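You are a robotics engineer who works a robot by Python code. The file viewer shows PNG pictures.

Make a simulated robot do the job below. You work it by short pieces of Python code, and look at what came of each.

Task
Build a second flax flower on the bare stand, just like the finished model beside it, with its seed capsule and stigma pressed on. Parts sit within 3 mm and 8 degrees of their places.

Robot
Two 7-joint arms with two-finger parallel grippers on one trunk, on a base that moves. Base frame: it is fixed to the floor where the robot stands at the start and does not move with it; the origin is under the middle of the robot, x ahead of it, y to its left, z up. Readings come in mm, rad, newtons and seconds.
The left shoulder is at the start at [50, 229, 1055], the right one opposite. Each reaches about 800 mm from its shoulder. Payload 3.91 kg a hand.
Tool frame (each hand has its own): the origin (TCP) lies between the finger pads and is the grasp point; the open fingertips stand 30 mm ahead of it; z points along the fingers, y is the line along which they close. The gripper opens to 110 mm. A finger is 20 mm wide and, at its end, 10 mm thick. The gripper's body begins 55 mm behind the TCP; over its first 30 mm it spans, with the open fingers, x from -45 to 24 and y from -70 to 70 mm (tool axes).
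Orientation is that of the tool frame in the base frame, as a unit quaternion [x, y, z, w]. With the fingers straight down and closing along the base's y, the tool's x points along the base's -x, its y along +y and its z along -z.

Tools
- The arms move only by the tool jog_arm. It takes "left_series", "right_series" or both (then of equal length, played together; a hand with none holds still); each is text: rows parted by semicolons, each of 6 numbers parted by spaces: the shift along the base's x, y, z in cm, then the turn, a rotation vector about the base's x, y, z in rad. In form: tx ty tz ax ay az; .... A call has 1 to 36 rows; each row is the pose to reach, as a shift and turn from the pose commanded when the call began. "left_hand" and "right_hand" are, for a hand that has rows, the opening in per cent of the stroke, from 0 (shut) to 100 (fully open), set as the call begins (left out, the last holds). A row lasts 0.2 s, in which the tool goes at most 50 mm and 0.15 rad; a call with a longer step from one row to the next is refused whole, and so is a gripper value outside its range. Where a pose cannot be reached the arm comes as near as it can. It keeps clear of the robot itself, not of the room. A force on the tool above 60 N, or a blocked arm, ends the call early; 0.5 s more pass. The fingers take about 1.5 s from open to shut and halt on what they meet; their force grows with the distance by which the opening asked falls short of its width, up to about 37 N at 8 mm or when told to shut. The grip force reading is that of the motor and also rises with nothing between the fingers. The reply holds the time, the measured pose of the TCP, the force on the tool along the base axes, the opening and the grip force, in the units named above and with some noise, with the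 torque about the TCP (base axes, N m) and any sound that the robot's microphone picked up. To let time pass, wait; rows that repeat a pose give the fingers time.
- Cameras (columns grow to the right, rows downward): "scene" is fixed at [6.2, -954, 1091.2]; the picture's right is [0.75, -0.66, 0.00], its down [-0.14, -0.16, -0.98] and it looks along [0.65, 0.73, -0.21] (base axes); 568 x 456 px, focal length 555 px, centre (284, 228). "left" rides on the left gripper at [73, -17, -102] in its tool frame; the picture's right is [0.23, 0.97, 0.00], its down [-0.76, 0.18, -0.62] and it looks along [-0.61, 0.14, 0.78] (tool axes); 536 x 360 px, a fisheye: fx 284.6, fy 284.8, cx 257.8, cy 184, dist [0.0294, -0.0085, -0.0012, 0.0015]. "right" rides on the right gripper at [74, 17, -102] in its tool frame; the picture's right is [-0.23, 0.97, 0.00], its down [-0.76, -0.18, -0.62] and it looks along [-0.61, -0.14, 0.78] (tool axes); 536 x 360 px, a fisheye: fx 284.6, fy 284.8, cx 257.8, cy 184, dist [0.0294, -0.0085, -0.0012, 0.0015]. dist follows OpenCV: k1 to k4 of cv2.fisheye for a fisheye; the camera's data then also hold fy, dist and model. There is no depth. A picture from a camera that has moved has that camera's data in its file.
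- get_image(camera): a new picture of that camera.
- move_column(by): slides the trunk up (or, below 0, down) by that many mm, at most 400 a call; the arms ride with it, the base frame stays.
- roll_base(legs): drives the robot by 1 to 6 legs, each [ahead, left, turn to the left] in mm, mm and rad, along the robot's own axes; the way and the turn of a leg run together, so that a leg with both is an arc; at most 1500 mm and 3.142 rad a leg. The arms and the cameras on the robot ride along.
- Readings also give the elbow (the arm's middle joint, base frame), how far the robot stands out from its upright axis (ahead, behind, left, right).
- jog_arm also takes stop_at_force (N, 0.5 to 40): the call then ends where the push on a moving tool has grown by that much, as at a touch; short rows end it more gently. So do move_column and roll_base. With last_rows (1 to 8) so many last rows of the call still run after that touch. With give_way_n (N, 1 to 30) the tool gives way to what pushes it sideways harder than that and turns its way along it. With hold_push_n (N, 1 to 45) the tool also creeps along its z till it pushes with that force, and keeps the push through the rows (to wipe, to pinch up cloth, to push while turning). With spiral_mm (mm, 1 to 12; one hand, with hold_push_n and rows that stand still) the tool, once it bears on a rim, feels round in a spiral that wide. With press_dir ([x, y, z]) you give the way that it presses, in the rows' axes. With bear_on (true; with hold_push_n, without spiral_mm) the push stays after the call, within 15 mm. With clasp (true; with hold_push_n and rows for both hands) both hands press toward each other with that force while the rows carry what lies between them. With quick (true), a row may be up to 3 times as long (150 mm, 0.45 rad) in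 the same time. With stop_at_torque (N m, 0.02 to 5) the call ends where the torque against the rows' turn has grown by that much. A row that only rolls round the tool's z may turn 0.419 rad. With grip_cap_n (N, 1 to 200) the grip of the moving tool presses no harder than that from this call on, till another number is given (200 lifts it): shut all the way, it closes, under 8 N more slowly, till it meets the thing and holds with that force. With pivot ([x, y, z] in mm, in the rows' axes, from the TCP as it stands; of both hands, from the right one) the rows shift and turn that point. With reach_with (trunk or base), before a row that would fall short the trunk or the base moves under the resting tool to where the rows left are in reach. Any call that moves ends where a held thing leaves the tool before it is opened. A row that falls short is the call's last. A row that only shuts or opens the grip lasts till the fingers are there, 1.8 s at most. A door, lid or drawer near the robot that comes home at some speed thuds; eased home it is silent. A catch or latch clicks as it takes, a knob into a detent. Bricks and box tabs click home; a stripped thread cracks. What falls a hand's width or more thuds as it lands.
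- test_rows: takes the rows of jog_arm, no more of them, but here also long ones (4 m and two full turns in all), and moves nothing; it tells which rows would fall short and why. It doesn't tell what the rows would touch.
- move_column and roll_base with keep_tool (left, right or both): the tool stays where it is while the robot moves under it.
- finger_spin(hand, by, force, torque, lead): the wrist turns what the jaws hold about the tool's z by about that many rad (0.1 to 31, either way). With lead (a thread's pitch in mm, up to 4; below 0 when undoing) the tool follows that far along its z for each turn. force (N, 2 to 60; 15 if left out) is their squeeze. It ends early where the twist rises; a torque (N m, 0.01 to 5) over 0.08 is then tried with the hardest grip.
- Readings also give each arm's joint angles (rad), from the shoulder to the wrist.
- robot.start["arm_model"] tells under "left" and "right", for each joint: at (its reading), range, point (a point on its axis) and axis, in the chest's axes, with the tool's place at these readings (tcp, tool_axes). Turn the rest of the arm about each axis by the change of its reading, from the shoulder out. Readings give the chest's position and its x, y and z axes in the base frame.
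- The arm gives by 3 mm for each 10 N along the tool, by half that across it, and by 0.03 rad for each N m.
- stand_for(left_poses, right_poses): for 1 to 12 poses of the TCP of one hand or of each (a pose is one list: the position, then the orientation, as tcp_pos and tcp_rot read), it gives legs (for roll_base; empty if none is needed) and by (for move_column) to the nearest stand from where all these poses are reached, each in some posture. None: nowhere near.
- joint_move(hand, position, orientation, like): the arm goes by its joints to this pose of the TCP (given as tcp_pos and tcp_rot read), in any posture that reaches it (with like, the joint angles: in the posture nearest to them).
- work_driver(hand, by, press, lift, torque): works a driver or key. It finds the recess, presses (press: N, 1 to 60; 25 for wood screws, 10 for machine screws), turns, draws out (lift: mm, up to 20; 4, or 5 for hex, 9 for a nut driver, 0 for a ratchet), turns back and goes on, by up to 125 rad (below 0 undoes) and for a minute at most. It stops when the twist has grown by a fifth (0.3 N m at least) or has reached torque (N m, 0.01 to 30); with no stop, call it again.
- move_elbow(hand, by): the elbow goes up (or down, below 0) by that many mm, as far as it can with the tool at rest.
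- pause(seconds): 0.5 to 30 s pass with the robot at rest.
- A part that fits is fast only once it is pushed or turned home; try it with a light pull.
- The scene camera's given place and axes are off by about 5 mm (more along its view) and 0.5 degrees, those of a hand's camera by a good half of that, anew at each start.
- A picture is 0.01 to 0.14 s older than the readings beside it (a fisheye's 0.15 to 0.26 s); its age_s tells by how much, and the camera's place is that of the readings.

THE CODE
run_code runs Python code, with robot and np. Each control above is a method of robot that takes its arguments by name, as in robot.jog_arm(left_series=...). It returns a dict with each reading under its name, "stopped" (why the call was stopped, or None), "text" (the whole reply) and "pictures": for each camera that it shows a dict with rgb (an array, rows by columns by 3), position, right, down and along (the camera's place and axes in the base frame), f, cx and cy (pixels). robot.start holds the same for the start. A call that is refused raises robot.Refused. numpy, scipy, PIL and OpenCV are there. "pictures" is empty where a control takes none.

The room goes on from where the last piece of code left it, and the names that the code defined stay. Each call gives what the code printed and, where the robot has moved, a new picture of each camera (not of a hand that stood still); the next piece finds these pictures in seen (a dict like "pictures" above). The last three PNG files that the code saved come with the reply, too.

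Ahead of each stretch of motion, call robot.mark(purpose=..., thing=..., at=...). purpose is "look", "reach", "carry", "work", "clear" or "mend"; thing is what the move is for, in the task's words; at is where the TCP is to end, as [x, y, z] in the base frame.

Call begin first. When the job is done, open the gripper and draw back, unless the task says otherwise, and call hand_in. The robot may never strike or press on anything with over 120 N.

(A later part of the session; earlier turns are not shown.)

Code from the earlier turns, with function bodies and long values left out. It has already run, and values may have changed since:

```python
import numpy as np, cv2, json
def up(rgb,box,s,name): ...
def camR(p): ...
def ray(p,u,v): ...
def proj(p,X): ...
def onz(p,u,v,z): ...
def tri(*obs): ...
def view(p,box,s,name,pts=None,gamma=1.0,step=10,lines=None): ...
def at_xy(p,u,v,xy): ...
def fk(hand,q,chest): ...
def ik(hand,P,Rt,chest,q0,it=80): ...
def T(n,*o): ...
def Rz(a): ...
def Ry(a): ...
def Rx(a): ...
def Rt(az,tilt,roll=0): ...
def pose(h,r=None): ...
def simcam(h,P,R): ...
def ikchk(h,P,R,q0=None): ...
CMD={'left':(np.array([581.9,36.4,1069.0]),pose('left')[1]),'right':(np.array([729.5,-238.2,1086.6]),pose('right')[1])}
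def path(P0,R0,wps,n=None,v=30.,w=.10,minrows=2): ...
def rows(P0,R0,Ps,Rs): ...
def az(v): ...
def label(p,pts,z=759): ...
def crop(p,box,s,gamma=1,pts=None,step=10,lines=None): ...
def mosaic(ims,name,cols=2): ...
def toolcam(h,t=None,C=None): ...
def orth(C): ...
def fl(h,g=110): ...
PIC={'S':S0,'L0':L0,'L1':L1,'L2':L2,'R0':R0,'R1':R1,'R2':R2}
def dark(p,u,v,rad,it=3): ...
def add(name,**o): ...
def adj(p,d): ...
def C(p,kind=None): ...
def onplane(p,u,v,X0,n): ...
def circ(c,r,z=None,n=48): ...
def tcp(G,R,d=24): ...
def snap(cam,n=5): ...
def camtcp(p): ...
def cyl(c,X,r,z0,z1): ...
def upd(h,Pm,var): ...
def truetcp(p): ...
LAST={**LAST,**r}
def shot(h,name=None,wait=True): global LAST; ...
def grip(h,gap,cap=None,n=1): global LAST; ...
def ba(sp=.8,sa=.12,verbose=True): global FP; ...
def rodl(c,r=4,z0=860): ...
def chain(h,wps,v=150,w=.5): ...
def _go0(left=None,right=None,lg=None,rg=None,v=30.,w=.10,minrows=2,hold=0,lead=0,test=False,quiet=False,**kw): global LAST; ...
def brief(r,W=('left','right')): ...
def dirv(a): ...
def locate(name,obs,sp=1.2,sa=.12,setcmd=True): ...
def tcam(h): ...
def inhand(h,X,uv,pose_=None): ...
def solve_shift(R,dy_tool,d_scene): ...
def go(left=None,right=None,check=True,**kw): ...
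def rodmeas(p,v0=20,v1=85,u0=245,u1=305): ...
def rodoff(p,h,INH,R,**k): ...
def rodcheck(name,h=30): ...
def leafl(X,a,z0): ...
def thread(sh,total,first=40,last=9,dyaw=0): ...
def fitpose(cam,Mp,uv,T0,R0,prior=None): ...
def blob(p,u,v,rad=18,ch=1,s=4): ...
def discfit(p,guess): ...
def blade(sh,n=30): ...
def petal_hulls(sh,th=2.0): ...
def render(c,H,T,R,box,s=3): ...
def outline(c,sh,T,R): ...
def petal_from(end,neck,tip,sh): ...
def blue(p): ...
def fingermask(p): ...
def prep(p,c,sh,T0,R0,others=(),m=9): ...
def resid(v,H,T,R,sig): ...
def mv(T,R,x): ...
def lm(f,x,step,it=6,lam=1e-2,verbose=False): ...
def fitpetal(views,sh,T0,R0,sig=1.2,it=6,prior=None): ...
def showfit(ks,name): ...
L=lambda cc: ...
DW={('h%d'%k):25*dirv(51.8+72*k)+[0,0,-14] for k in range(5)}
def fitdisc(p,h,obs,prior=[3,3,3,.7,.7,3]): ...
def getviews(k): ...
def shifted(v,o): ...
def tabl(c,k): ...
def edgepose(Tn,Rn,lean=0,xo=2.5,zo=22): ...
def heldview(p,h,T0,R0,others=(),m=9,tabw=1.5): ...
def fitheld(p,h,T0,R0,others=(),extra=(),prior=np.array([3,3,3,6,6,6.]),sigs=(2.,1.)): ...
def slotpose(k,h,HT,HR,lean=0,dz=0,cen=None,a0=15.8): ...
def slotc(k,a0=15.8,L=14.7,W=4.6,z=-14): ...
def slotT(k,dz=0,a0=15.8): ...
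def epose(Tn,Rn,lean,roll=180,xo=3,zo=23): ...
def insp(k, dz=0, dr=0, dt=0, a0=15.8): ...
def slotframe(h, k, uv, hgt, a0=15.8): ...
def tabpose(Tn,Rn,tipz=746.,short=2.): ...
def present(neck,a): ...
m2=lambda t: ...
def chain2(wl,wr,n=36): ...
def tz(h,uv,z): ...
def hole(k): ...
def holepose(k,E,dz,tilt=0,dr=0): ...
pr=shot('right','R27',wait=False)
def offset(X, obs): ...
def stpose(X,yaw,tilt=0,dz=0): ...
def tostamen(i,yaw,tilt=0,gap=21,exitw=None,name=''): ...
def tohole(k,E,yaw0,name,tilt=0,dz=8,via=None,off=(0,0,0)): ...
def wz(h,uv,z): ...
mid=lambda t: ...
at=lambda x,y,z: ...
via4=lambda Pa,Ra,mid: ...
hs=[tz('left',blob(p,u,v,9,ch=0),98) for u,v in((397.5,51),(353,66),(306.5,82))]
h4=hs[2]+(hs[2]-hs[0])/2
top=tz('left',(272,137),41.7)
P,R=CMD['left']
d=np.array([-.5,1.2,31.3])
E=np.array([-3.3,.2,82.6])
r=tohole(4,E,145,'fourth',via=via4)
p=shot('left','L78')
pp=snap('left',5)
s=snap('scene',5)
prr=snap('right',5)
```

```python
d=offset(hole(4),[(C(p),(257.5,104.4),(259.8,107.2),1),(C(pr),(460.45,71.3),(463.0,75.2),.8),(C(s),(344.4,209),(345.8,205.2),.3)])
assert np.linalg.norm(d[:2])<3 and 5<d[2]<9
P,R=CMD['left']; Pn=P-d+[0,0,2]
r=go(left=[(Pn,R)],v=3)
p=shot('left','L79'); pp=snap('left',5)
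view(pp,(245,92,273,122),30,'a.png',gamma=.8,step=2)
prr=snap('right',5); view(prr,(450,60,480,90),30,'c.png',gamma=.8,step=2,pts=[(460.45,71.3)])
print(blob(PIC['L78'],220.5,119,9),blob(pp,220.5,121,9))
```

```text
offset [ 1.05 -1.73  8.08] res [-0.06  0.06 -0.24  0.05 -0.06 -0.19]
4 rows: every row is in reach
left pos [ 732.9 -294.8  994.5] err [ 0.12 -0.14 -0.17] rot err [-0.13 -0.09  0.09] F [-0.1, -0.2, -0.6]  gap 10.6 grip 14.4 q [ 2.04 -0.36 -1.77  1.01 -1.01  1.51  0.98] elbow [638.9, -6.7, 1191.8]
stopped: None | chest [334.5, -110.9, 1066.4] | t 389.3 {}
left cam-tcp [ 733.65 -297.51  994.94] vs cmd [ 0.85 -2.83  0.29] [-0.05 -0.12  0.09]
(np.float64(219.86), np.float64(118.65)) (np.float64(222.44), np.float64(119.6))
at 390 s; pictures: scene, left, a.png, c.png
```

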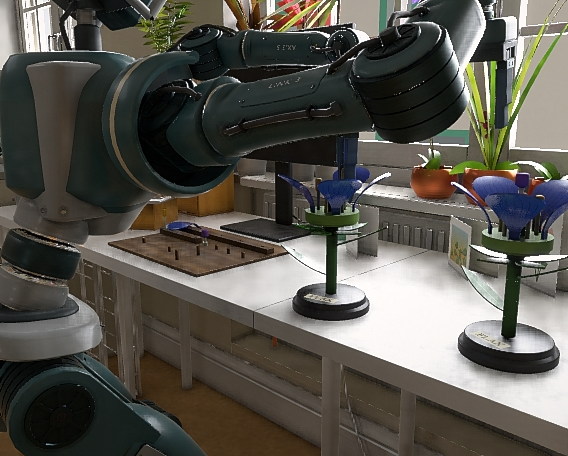

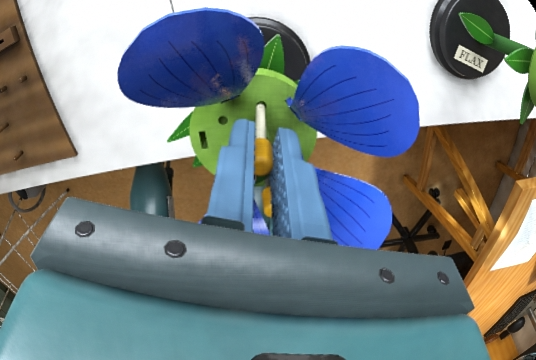

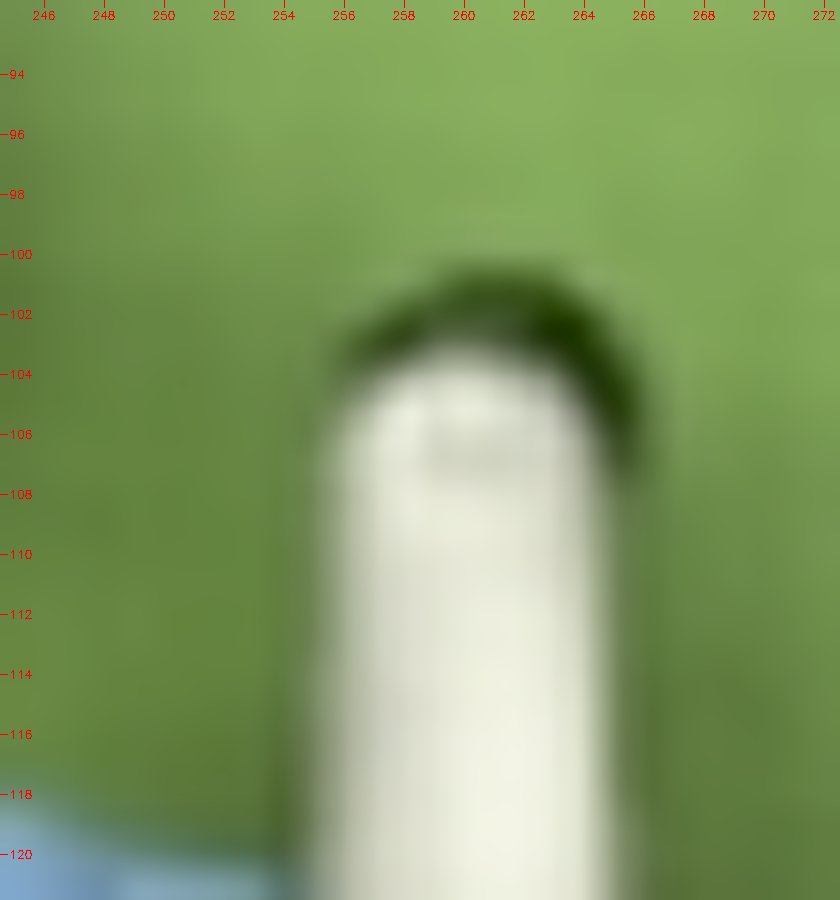

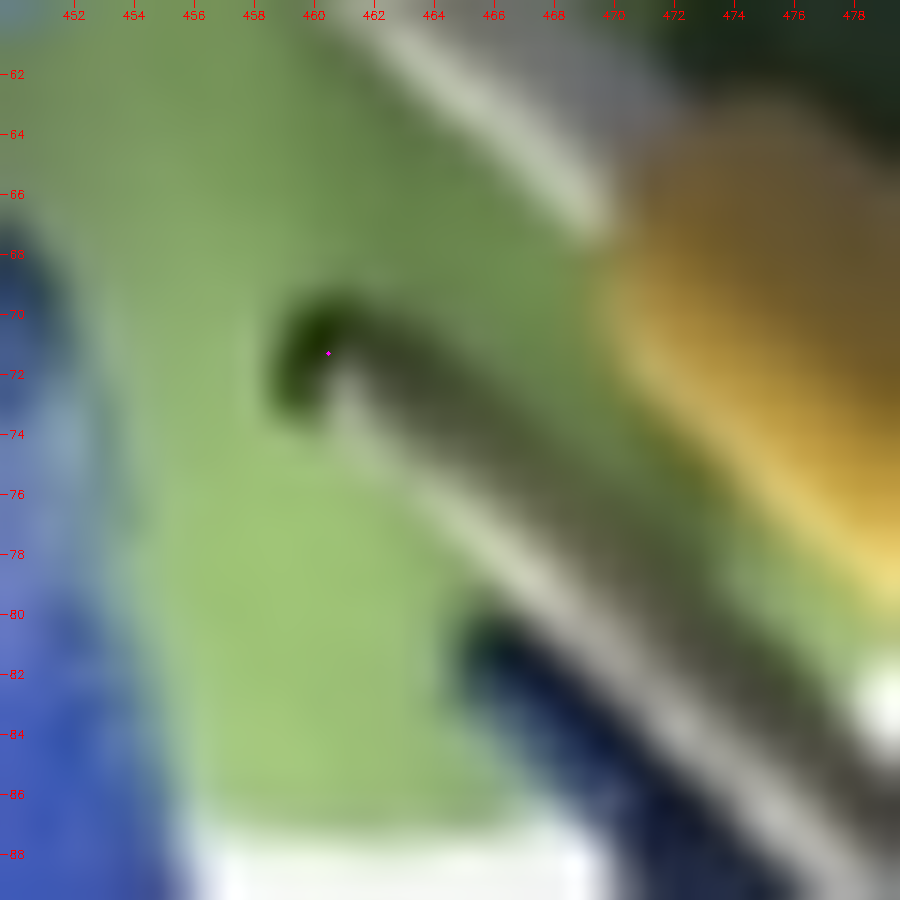

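```python
d=offset(hole(4),[(C(p),(260.9,104.8),(259.9,107.2),1),(C(pr),(460.45,71.3),(461.8,72.0),.8)])
P,R=CMD['left']; z0=P[2]; Pn=P-.85*np.r_[d[:2],0]
r=go(left=[(Pn+[0,0,-.6],R),(Pn+[0,0,-20.5],R)],v=1.4,stop_at_force=2.0)
print(z0-CMD['left'][0][2])
p=shot('left','L80'); print(LAST['left_mean force']); prr=snap('right',5)
view(p,(200,70,330,200),8,'a.png',gamma=.7,step=10); view(prr,(420,0,536,120),8,'c.png',gamma=.8)
```

```text
offset [-0.64  0.71  2.45] res [ 0.07 -0.09  0.24 -0.11]
18 rows: every row is in reach
left pos [ 733.9 -295.8  976.5] err [0. 0. 0.] rot err [0. 0. 0.] F [0.8, -0.2, 0.5]  gap 10.6 grip 14.5 q [ 2.01 -0.36 -1.79  1.03 -1.02  1.48  0.98] elbow [641.8, -8.5, 1183.9]
stopped: stopped in row 17 (left hand): the force on the tool changed by as much as was asked; the commanded pose now lies on the row's line, as far along as the tool got | chest [334.4, -110.9, 1066.4] | t 393.6 {}
cmd now [ 733.34 -295.28  976.5 ]
18.1409711525979
left cam-tcp [ 733.9  -297.49  976.97] vs cmd [ 0.56 -2.2   0.47] [-0.12 -0.09  0.06]
[-0.14, 0.18, 0.21]
at 394 s; pictures: scene, left, a.png, c.png
```

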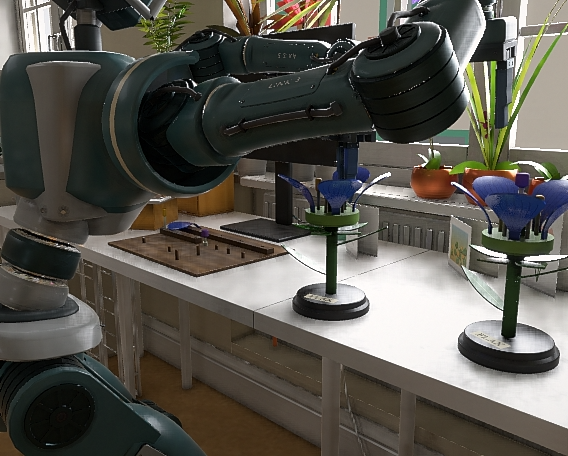

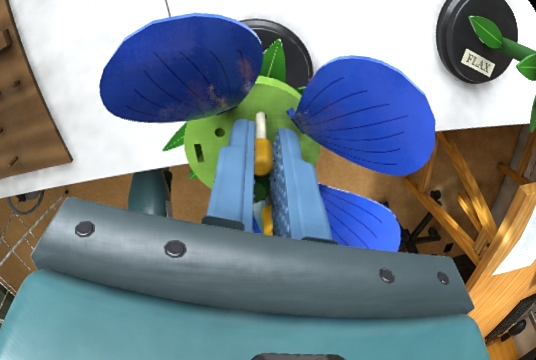

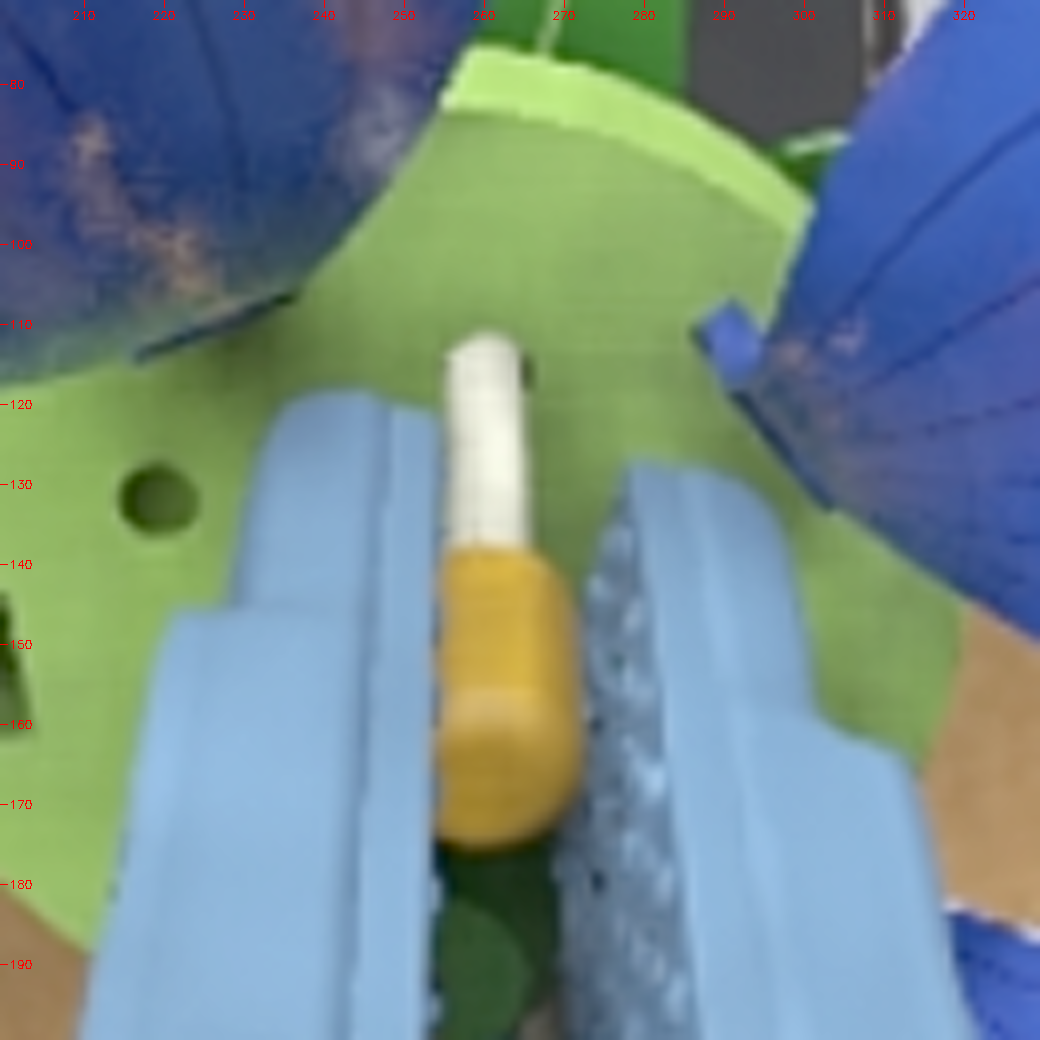

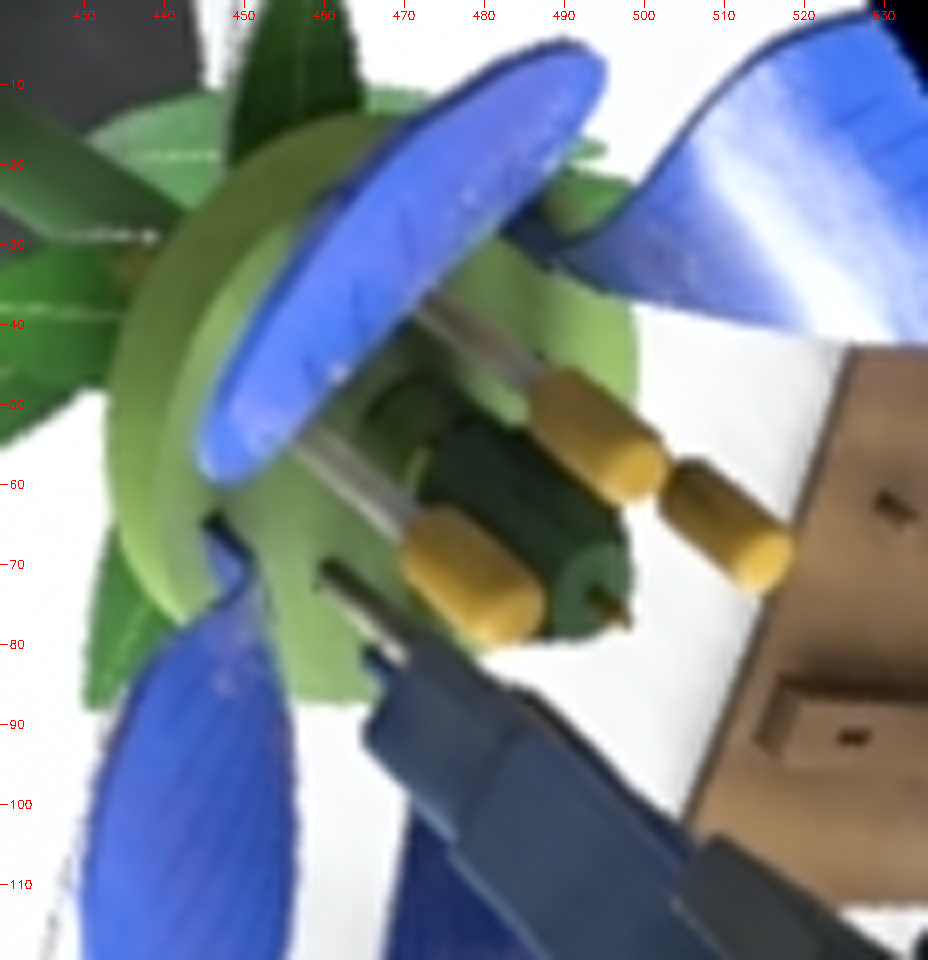

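```python
r=tostamen(4,232,0,gap=20,exitw=[(CMD['left'][0]+[-2,36,44],CMD['left'][1])],name='fifth')
p=shot('left','L81'); prr=snap('right',5)
view(p,(205,65,325,175),9,'a.png',gamma=.8,step=5); view(prr,(420,0,536,120),8,'c.png',gamma=.8)
```

```text
every row is in reach
left pos [ 733.8 -295.8  976.5] err [ 0.46 -0.52 -0.  ] rot err [-0.13 -0.09  0.09] F [0.5, -0.2, 0.8] [-0.22, 0.16, 0.03] gap 19.6 grip 0.0 q [ 2.01 -0.36 -1.79  1.03 -1.02  1.48  0.98] elbow [642.1, -4.4, 1182.5]
right pos [ 690.4 -544.8 1093.3] err [ 0.32  0.17 -1.28] rot err [-0.09 -0.24 -0.18] F [0.3, -0.1, 0.4] [0.04, 0.06, 0.07] gap 80.1 grip 0.0 q [ 2.45  1.44 -1.8   1.83 -1.33  1.99 -2.84] elbow [426.8, -638.8, 1108.6]
stopped: None | chest [334.5, -110.9, 1066.4] | t 394.7 {}
32 rows: every row is in reach
left pos [767.1 414.3 857.5] err [0.05 1.04 1.5 ] rot err [ 0.26 -0.    0.36] F [0.2, -0.7, -0.7]  gap 19.6 grip 0.0 q [ 2.01  1.32 -2.18  1.44 -1.44  1.4   0.98] elbow [473.0, 416.3, 1094.3]
stopped: None | chest [334.4, -110.4, 1064.4] | t 401.7 {}
left cam-tcp [770.   411.86 857.52] vs cmd [ 2.93 -1.67  1.13] [ 0.19 -0.08  0.25]
at 402 s; pictures: scene, left, a.png, c.png
```

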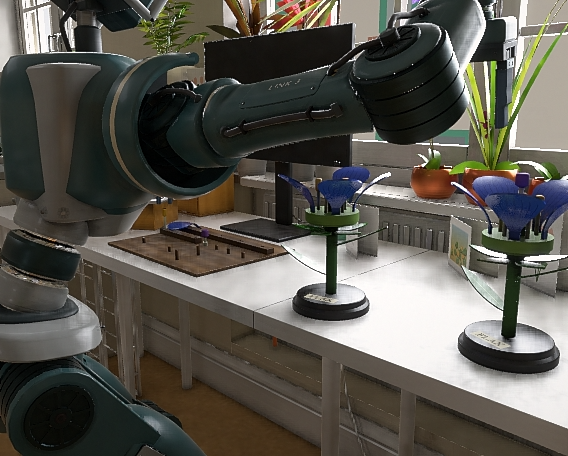

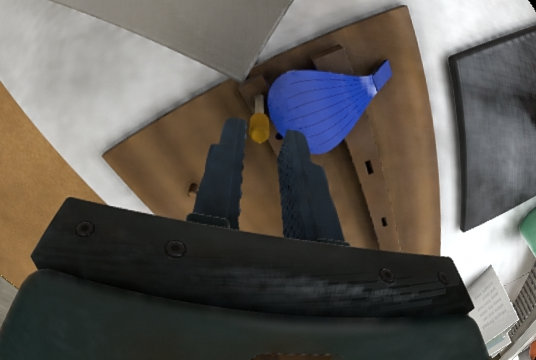

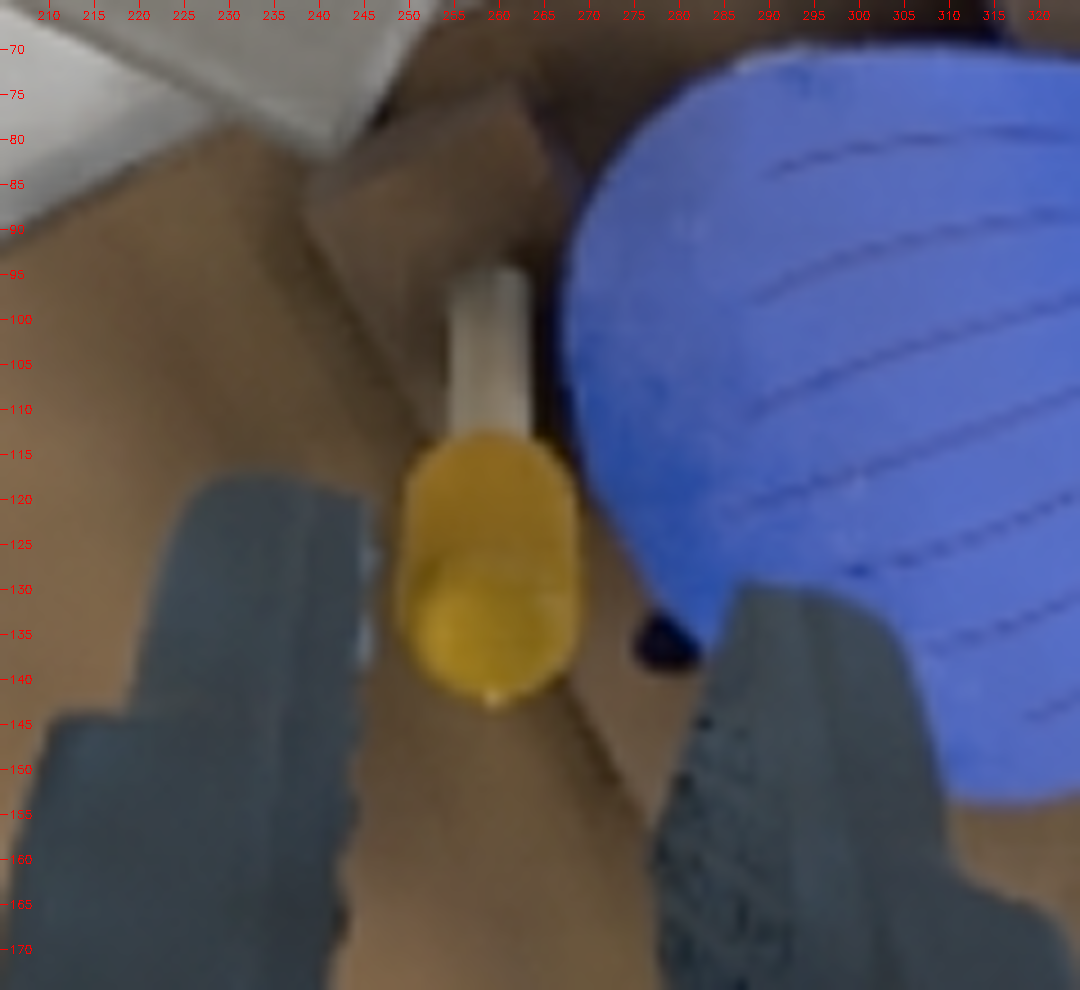

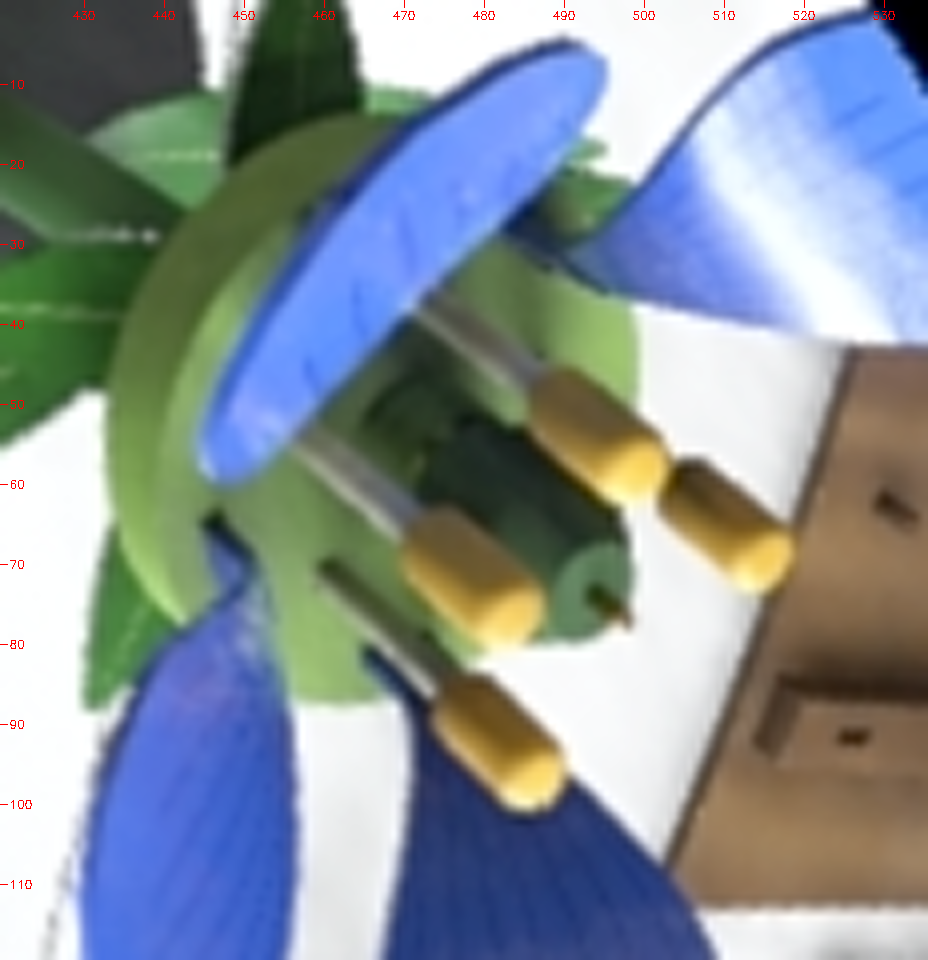

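```python
X,e=tri((C(p),241.5,82.5),(C(PIC['L59']),461,225)); print('lid corner',X,e); P,R=truetcp(p); xl=R.T@(X-P); print(xl)
assert xl[0]>17
top=tz('left',(258.7,134.3),44); base=tz('left',(258.9,97.3),100.5); print(top,base)
P,R=CMD['left']; an=top+(base-top)*10/56.5; d=np.array([an[0]+3.5,an[1]-.3,32.6]); print(d)
r=go(left=[(P+R@[d[0],d[1],8],R),(P+R@d,R)],v=9,stop_at_force=5)
assert not r['stopped']
r=grip('left',0,cap=15); assert 9.5<r['left_finger_gap']<12.5
p=shot('left','L82')
view(p,(230,95,300,190),11,'a.png',gamma=.8,step=5)
```

```text
lid corner [772.55 444.73 826.39] [3.01 1.68]
[ 27.44 -18.07  31.25]
[-4.44 -0.69 44.  ] [ -3.62  -0.65 100.5 ]
[-0.8  -0.99 32.6 ]
5 rows: every row is in reach
left pos [764.6 413.9 825.2] err [-1.2   0.39  1.41] rot err [ 0.26 -0.    0.36] F [0.2, -0.3, -0.3]  gap 19.6 grip 0.1 q [ 1.94  1.32 -2.2   1.44 -1.44  1.32  0.99] elbow [473.6, 418.4, 1086.4]
stopped: None | chest [334.5, -110.4, 1064.4] | t 403.9 {}
left pos [764.2 414.1 825.1] err [-1.34  0.51  1.01] rot err [-0.11 -0.31  0.31] F [0.8, 0.6, 0.7] [0.1, 0.06, -0.2] gap 10.9 grip 14.4 q [ 1.94  1.32 -2.19  1.44 -1.44  1.31  0.99] elbow [473.8, 413.2, 1088.0]
right pos [ 690.4 -544.8 1093.3] err [ 0.32  0.17 -1.28] rot err [-0.09 -0.24 -0.18] F [-0.1, 0.4, 0.2] [-0.11, 0.07, 0.17] gap 80.1 grip 0.0 q [ 2.45  1.44 -1.8   1.82 -1.33  1.99 -2.84] elbow [428.5, -646.1, 1108.2]
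stopped: None | chest [334.5, -110.4, 1064.4] | t 404.8 {}
left cam-tcp [766.87 411.57 823.77] vs cmd [ 1.33 -2.02 -0.32] [ 0.05 -0.31  0.14]
at 405 s; pictures: scene, left, a.png
```

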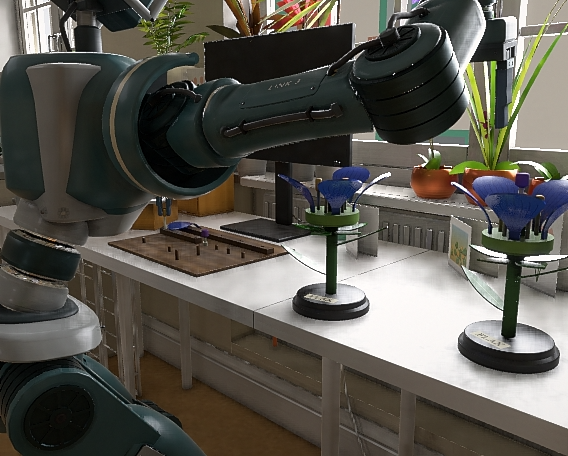

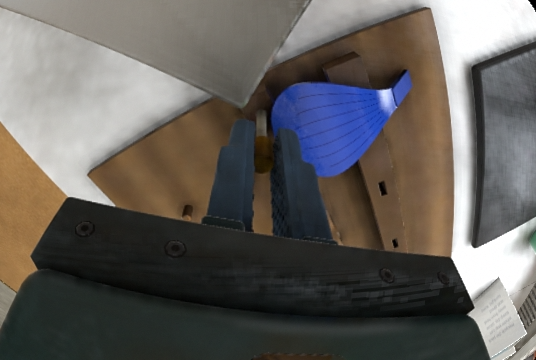

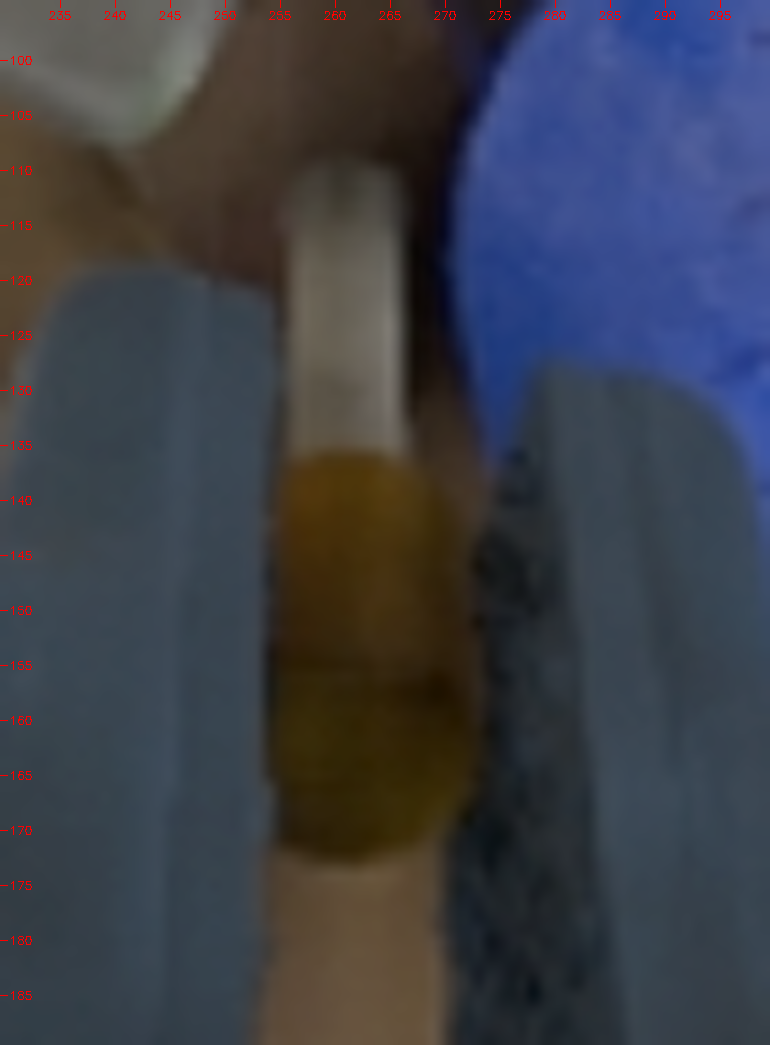

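```python
E=np.array([-2.0,.4,82.5]); Pa,Ra=holepose(0,E,8); at=lambda x,y,z:np.array([x,y,z])-Ra@E
r=tohole(0,E,232,'fifth',via=lambda Pa,Ra,mid:[(at(726,-160,942),Ra),(Pa+[0,24,12],Ra),(Pa+[0,2,5],Ra)],off=(0,1,0))
p=shot('left','L83'); pp=snap('left',5)
view(pp,(245,90,275,120),30,'a.png',gamma=.8,step=2)
view(pp,(190,50,340,170),7,'b.png',gamma=.8,step=10)
prr=snap('right',5); view(prr,(460,45,536,120),12,'c.png',gamma=.8,step=5,pts=[proj(C(pr),hole(0))])
```

```text
every row is in reach
36 rows: every row is in reach
left pos [ 724.3 -264.5 1001. ] err [ 1.33 -0.38  0.2 ] rot err [-0.05  0.1  -0.08] F [0.2, 0.2, 0.3]  gap 10.8 grip 13.7 q [ 2.06 -0.24 -1.74  1.19 -1.02  1.49  2.29] elbow [648.6, 27.8, 1204.0]
stopped: None | chest [334.4, -110.6, 1067.6] | t 412.9 {}
left cam-tcp [ 725.59 -266.16 1001.71] vs cmd [ 2.37 -1.97  0.87] [-0.    0.   -0.02]
at 413 s; pictures: scene, left, a.png, b.png, c.png
```

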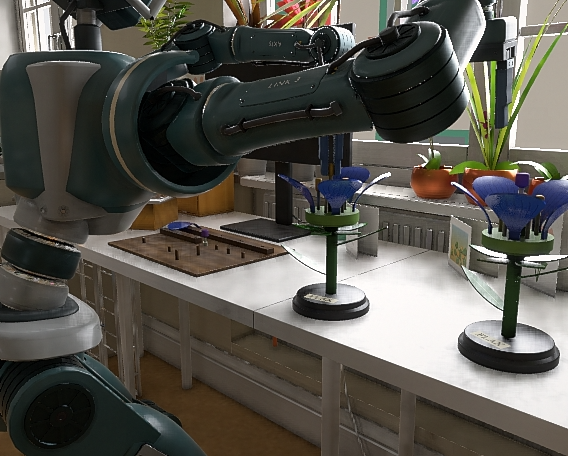

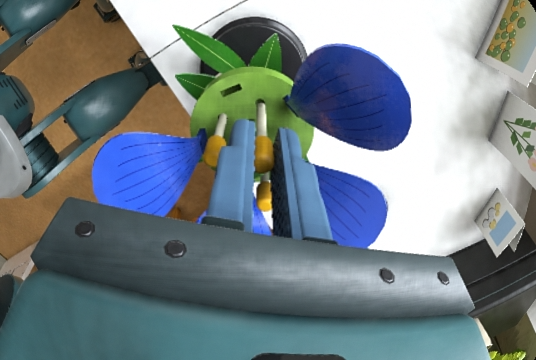

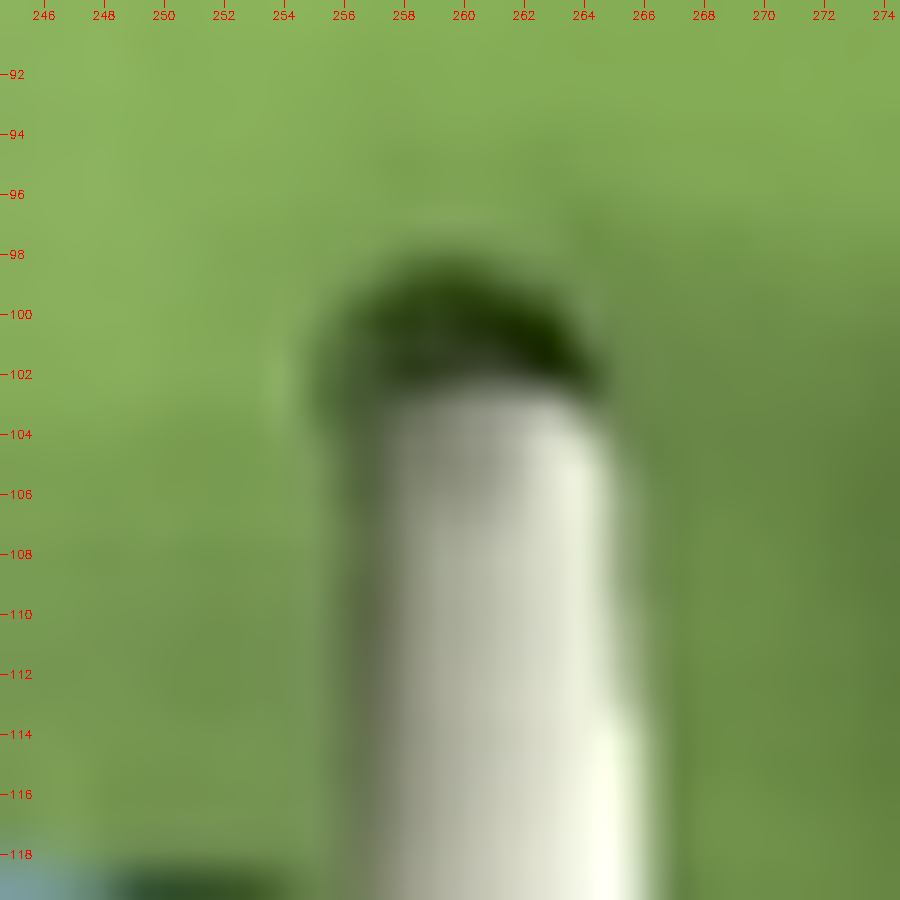

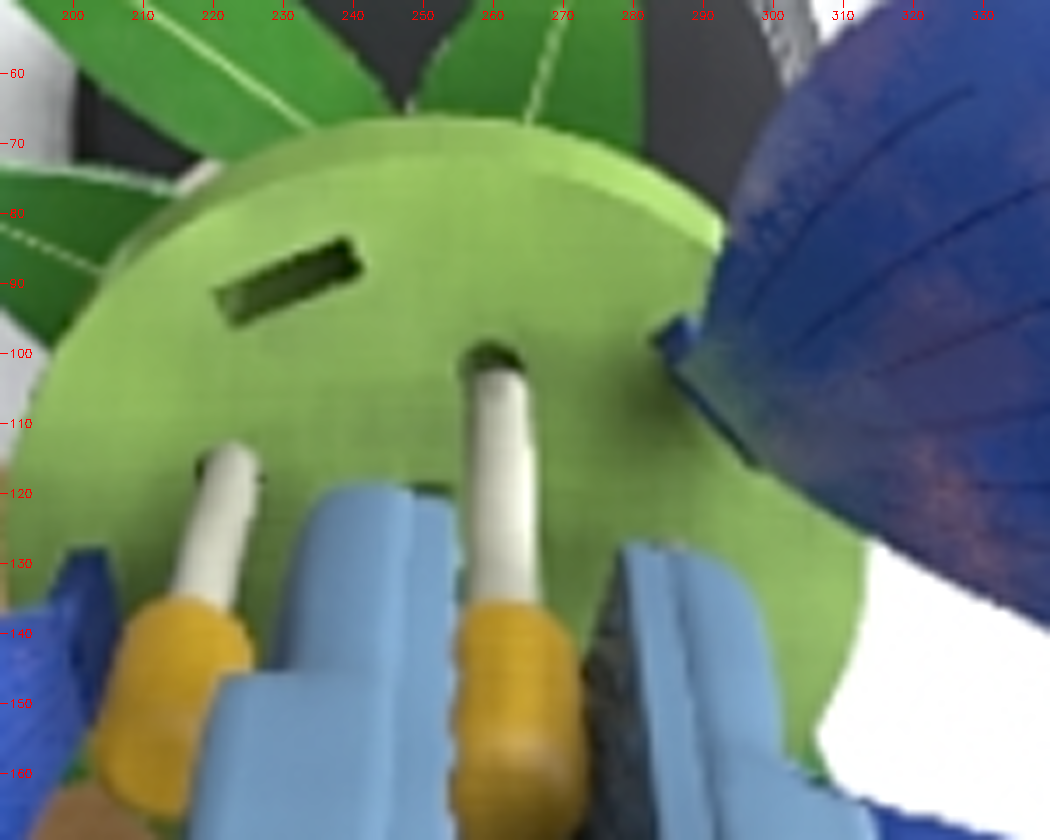

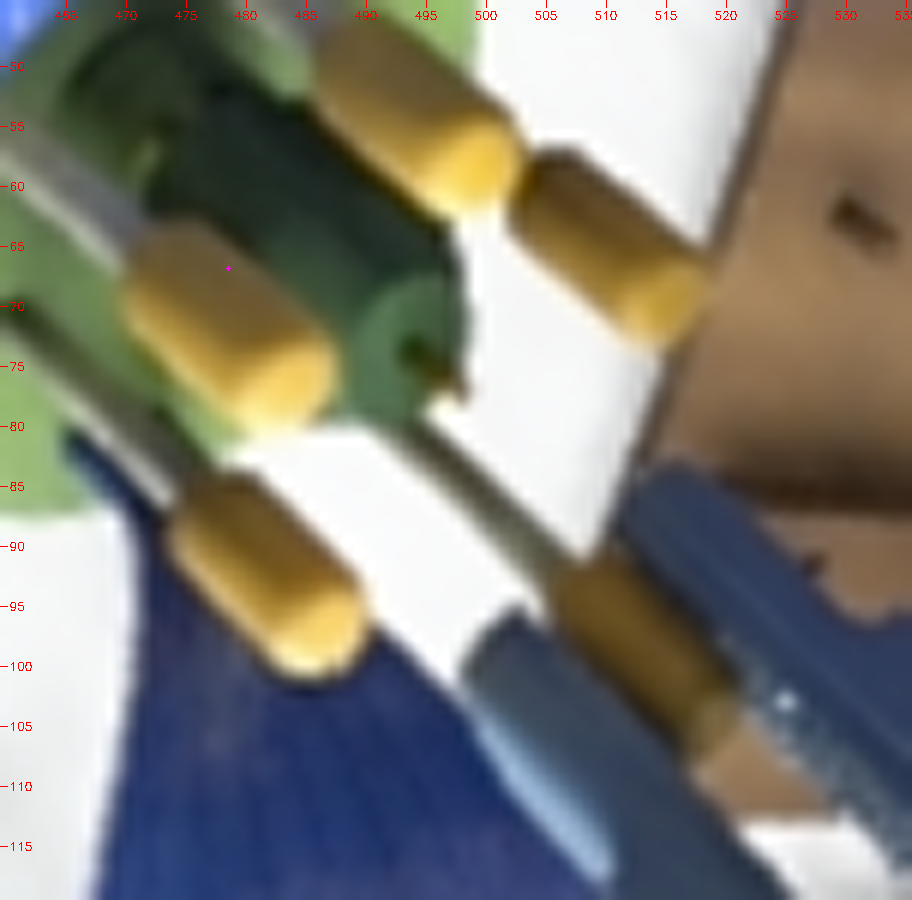

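```python
obs={'h0':(259.6,102.3),'h1':(222.4,116.8),'s10':(242.0,88.5),'s11':(223.0,96.5),'s12':(219.7,91.0),'s13':(238.7,83.0)}
Td,Rd,R_=fitdisc(p,'left',obs,prior=[3,3,1.5,.3,.3,3]); Hh=Td+Rd@DW['h0']
Ee=tz('left',(260.6,106.0),82.4); print('hole',Hh,'end',Ee)
dz=np.mean([Hh[2],90.6]); Hh=tz('left',(259.6,102.3),dz); d=Hh-Ee; print(d)
P,R=CMD['left']; Pn=P+R@(d-[0,0,2])
r=go(left=[(Pn,R)],v=3)
p=shot('left','L84'); pp=snap('left',5)
view(pp,(245,90,275,120),30,'a.png',gamma=.8,step=2)
print(blob(PIC['L83'],231,89.7,16),blob(pp,231,93,16))
```

```text
fit [-1.06  2.06 -0.23  0.    0.01 -0.96] res [-0.2  0.   0.1  0.2 -0.3  0.1 -0.2 -0.1  0.2 -0.1  0.3 -0.1]
disc in world (by readings) [ 707.97 -288.96  924.53] rot [ 0.01 -0.    0.96]
hole [-3.8  -0.24 91.17] end [-2.82  0.31 82.4 ]
[-0.82 -0.47  8.49]
4 rows: every row is in reach
left pos [ 722.8 -265.6  995.6] err [ 0.45 -1.04  1.25] rot err [-0.15  0.05 -0.08] F [-1.0, -0.5, -0.4]  gap 10.8 grip 13.8 q [ 2.05 -0.24 -1.75  1.21 -1.02  1.48  2.3 ] elbow [645.4, 26.2, 1201.5]
stopped: None | chest [334.4, -110.6, 1067.6] | t 414.5 {}
left cam-tcp [ 723.95 -265.95  994.97] vs cmd [ 1.53 -1.21  0.42] [-0.06  0.   -0.06]
(np.float64(231.17), np.float64(89.84)) (np.float64(232.28), np.float64(90.62))
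at 415 s; pictures: scene, left, a.png
```

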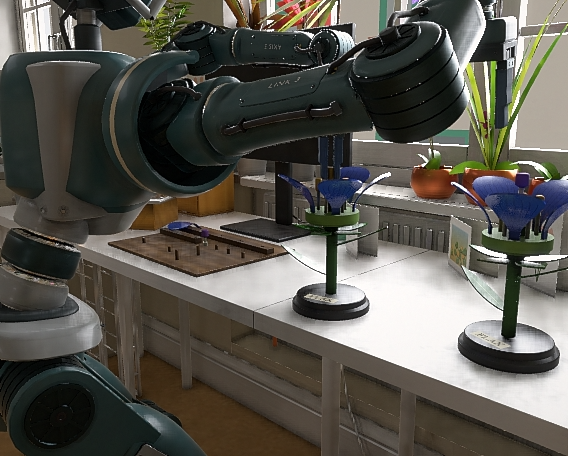

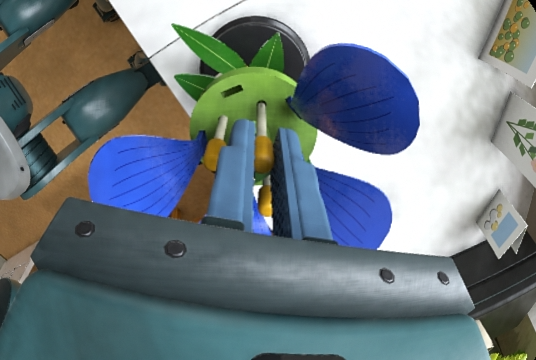

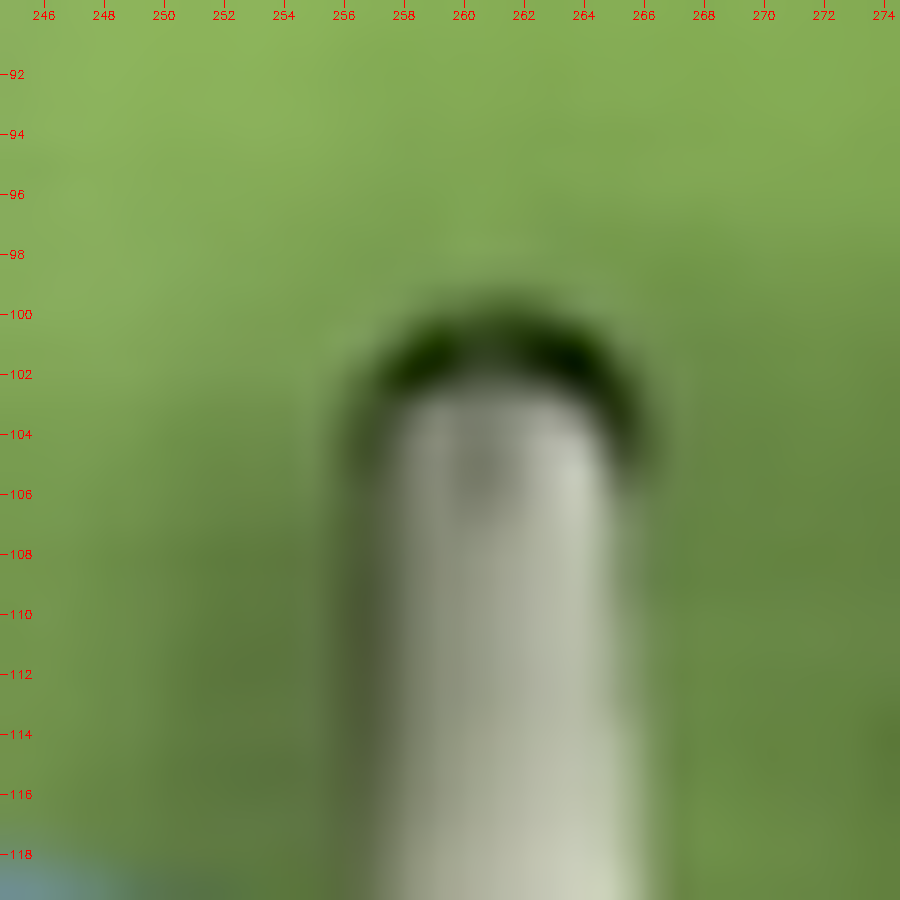

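```python
P,R=CMD['left']; z0=P[2]; Pn=P+R@[.45,.25,0]
r=go(left=[(Pn+[0,0,-.6],R),(Pn+[0,0,-20.5],R)],v=1.4,stop_at_force=2.0)
print(z0-CMD['left'][0][2])
p=shot('left','L85'); print(LAST['left_mean force']); prr=snap('right',5)
view(p,(200,70,330,200),8,'a.png',gamma=.7,step=10); view(prr,(420,0,536,120),8,'c.png',gamma=.8)
```

```text
18 rows: every row is in reach
left pos [ 723.2 -265.3  976.8] err [0. 0. 0.] rot err [0. 0. 0.] F [0.4, 0.1, 0.3]  gap 10.8 grip 14.1 q [ 2.03 -0.24 -1.77  1.23 -1.04  1.44  2.31] elbow [652.8, 23.4, 1195.4]
stopped: stopped in row 17 (left hand): the force on the tool changed by as much as was asked; the commanded pose now lies on the row's line, as far along as the tool got | chest [334.3, -110.6, 1067.6] | t 418.9 {}
cmd now [ 722.89 -264.53  976.78]
17.774446660949252
left cam-tcp [ 725.06 -266.08  976.99] vs cmd [ 2.16 -1.56  0.2 ] [-0.03  0.1  -0.07]
[-0.39, 0.15, 0.24]
at 419 s; pictures: scene, left, a.png, c.png
```

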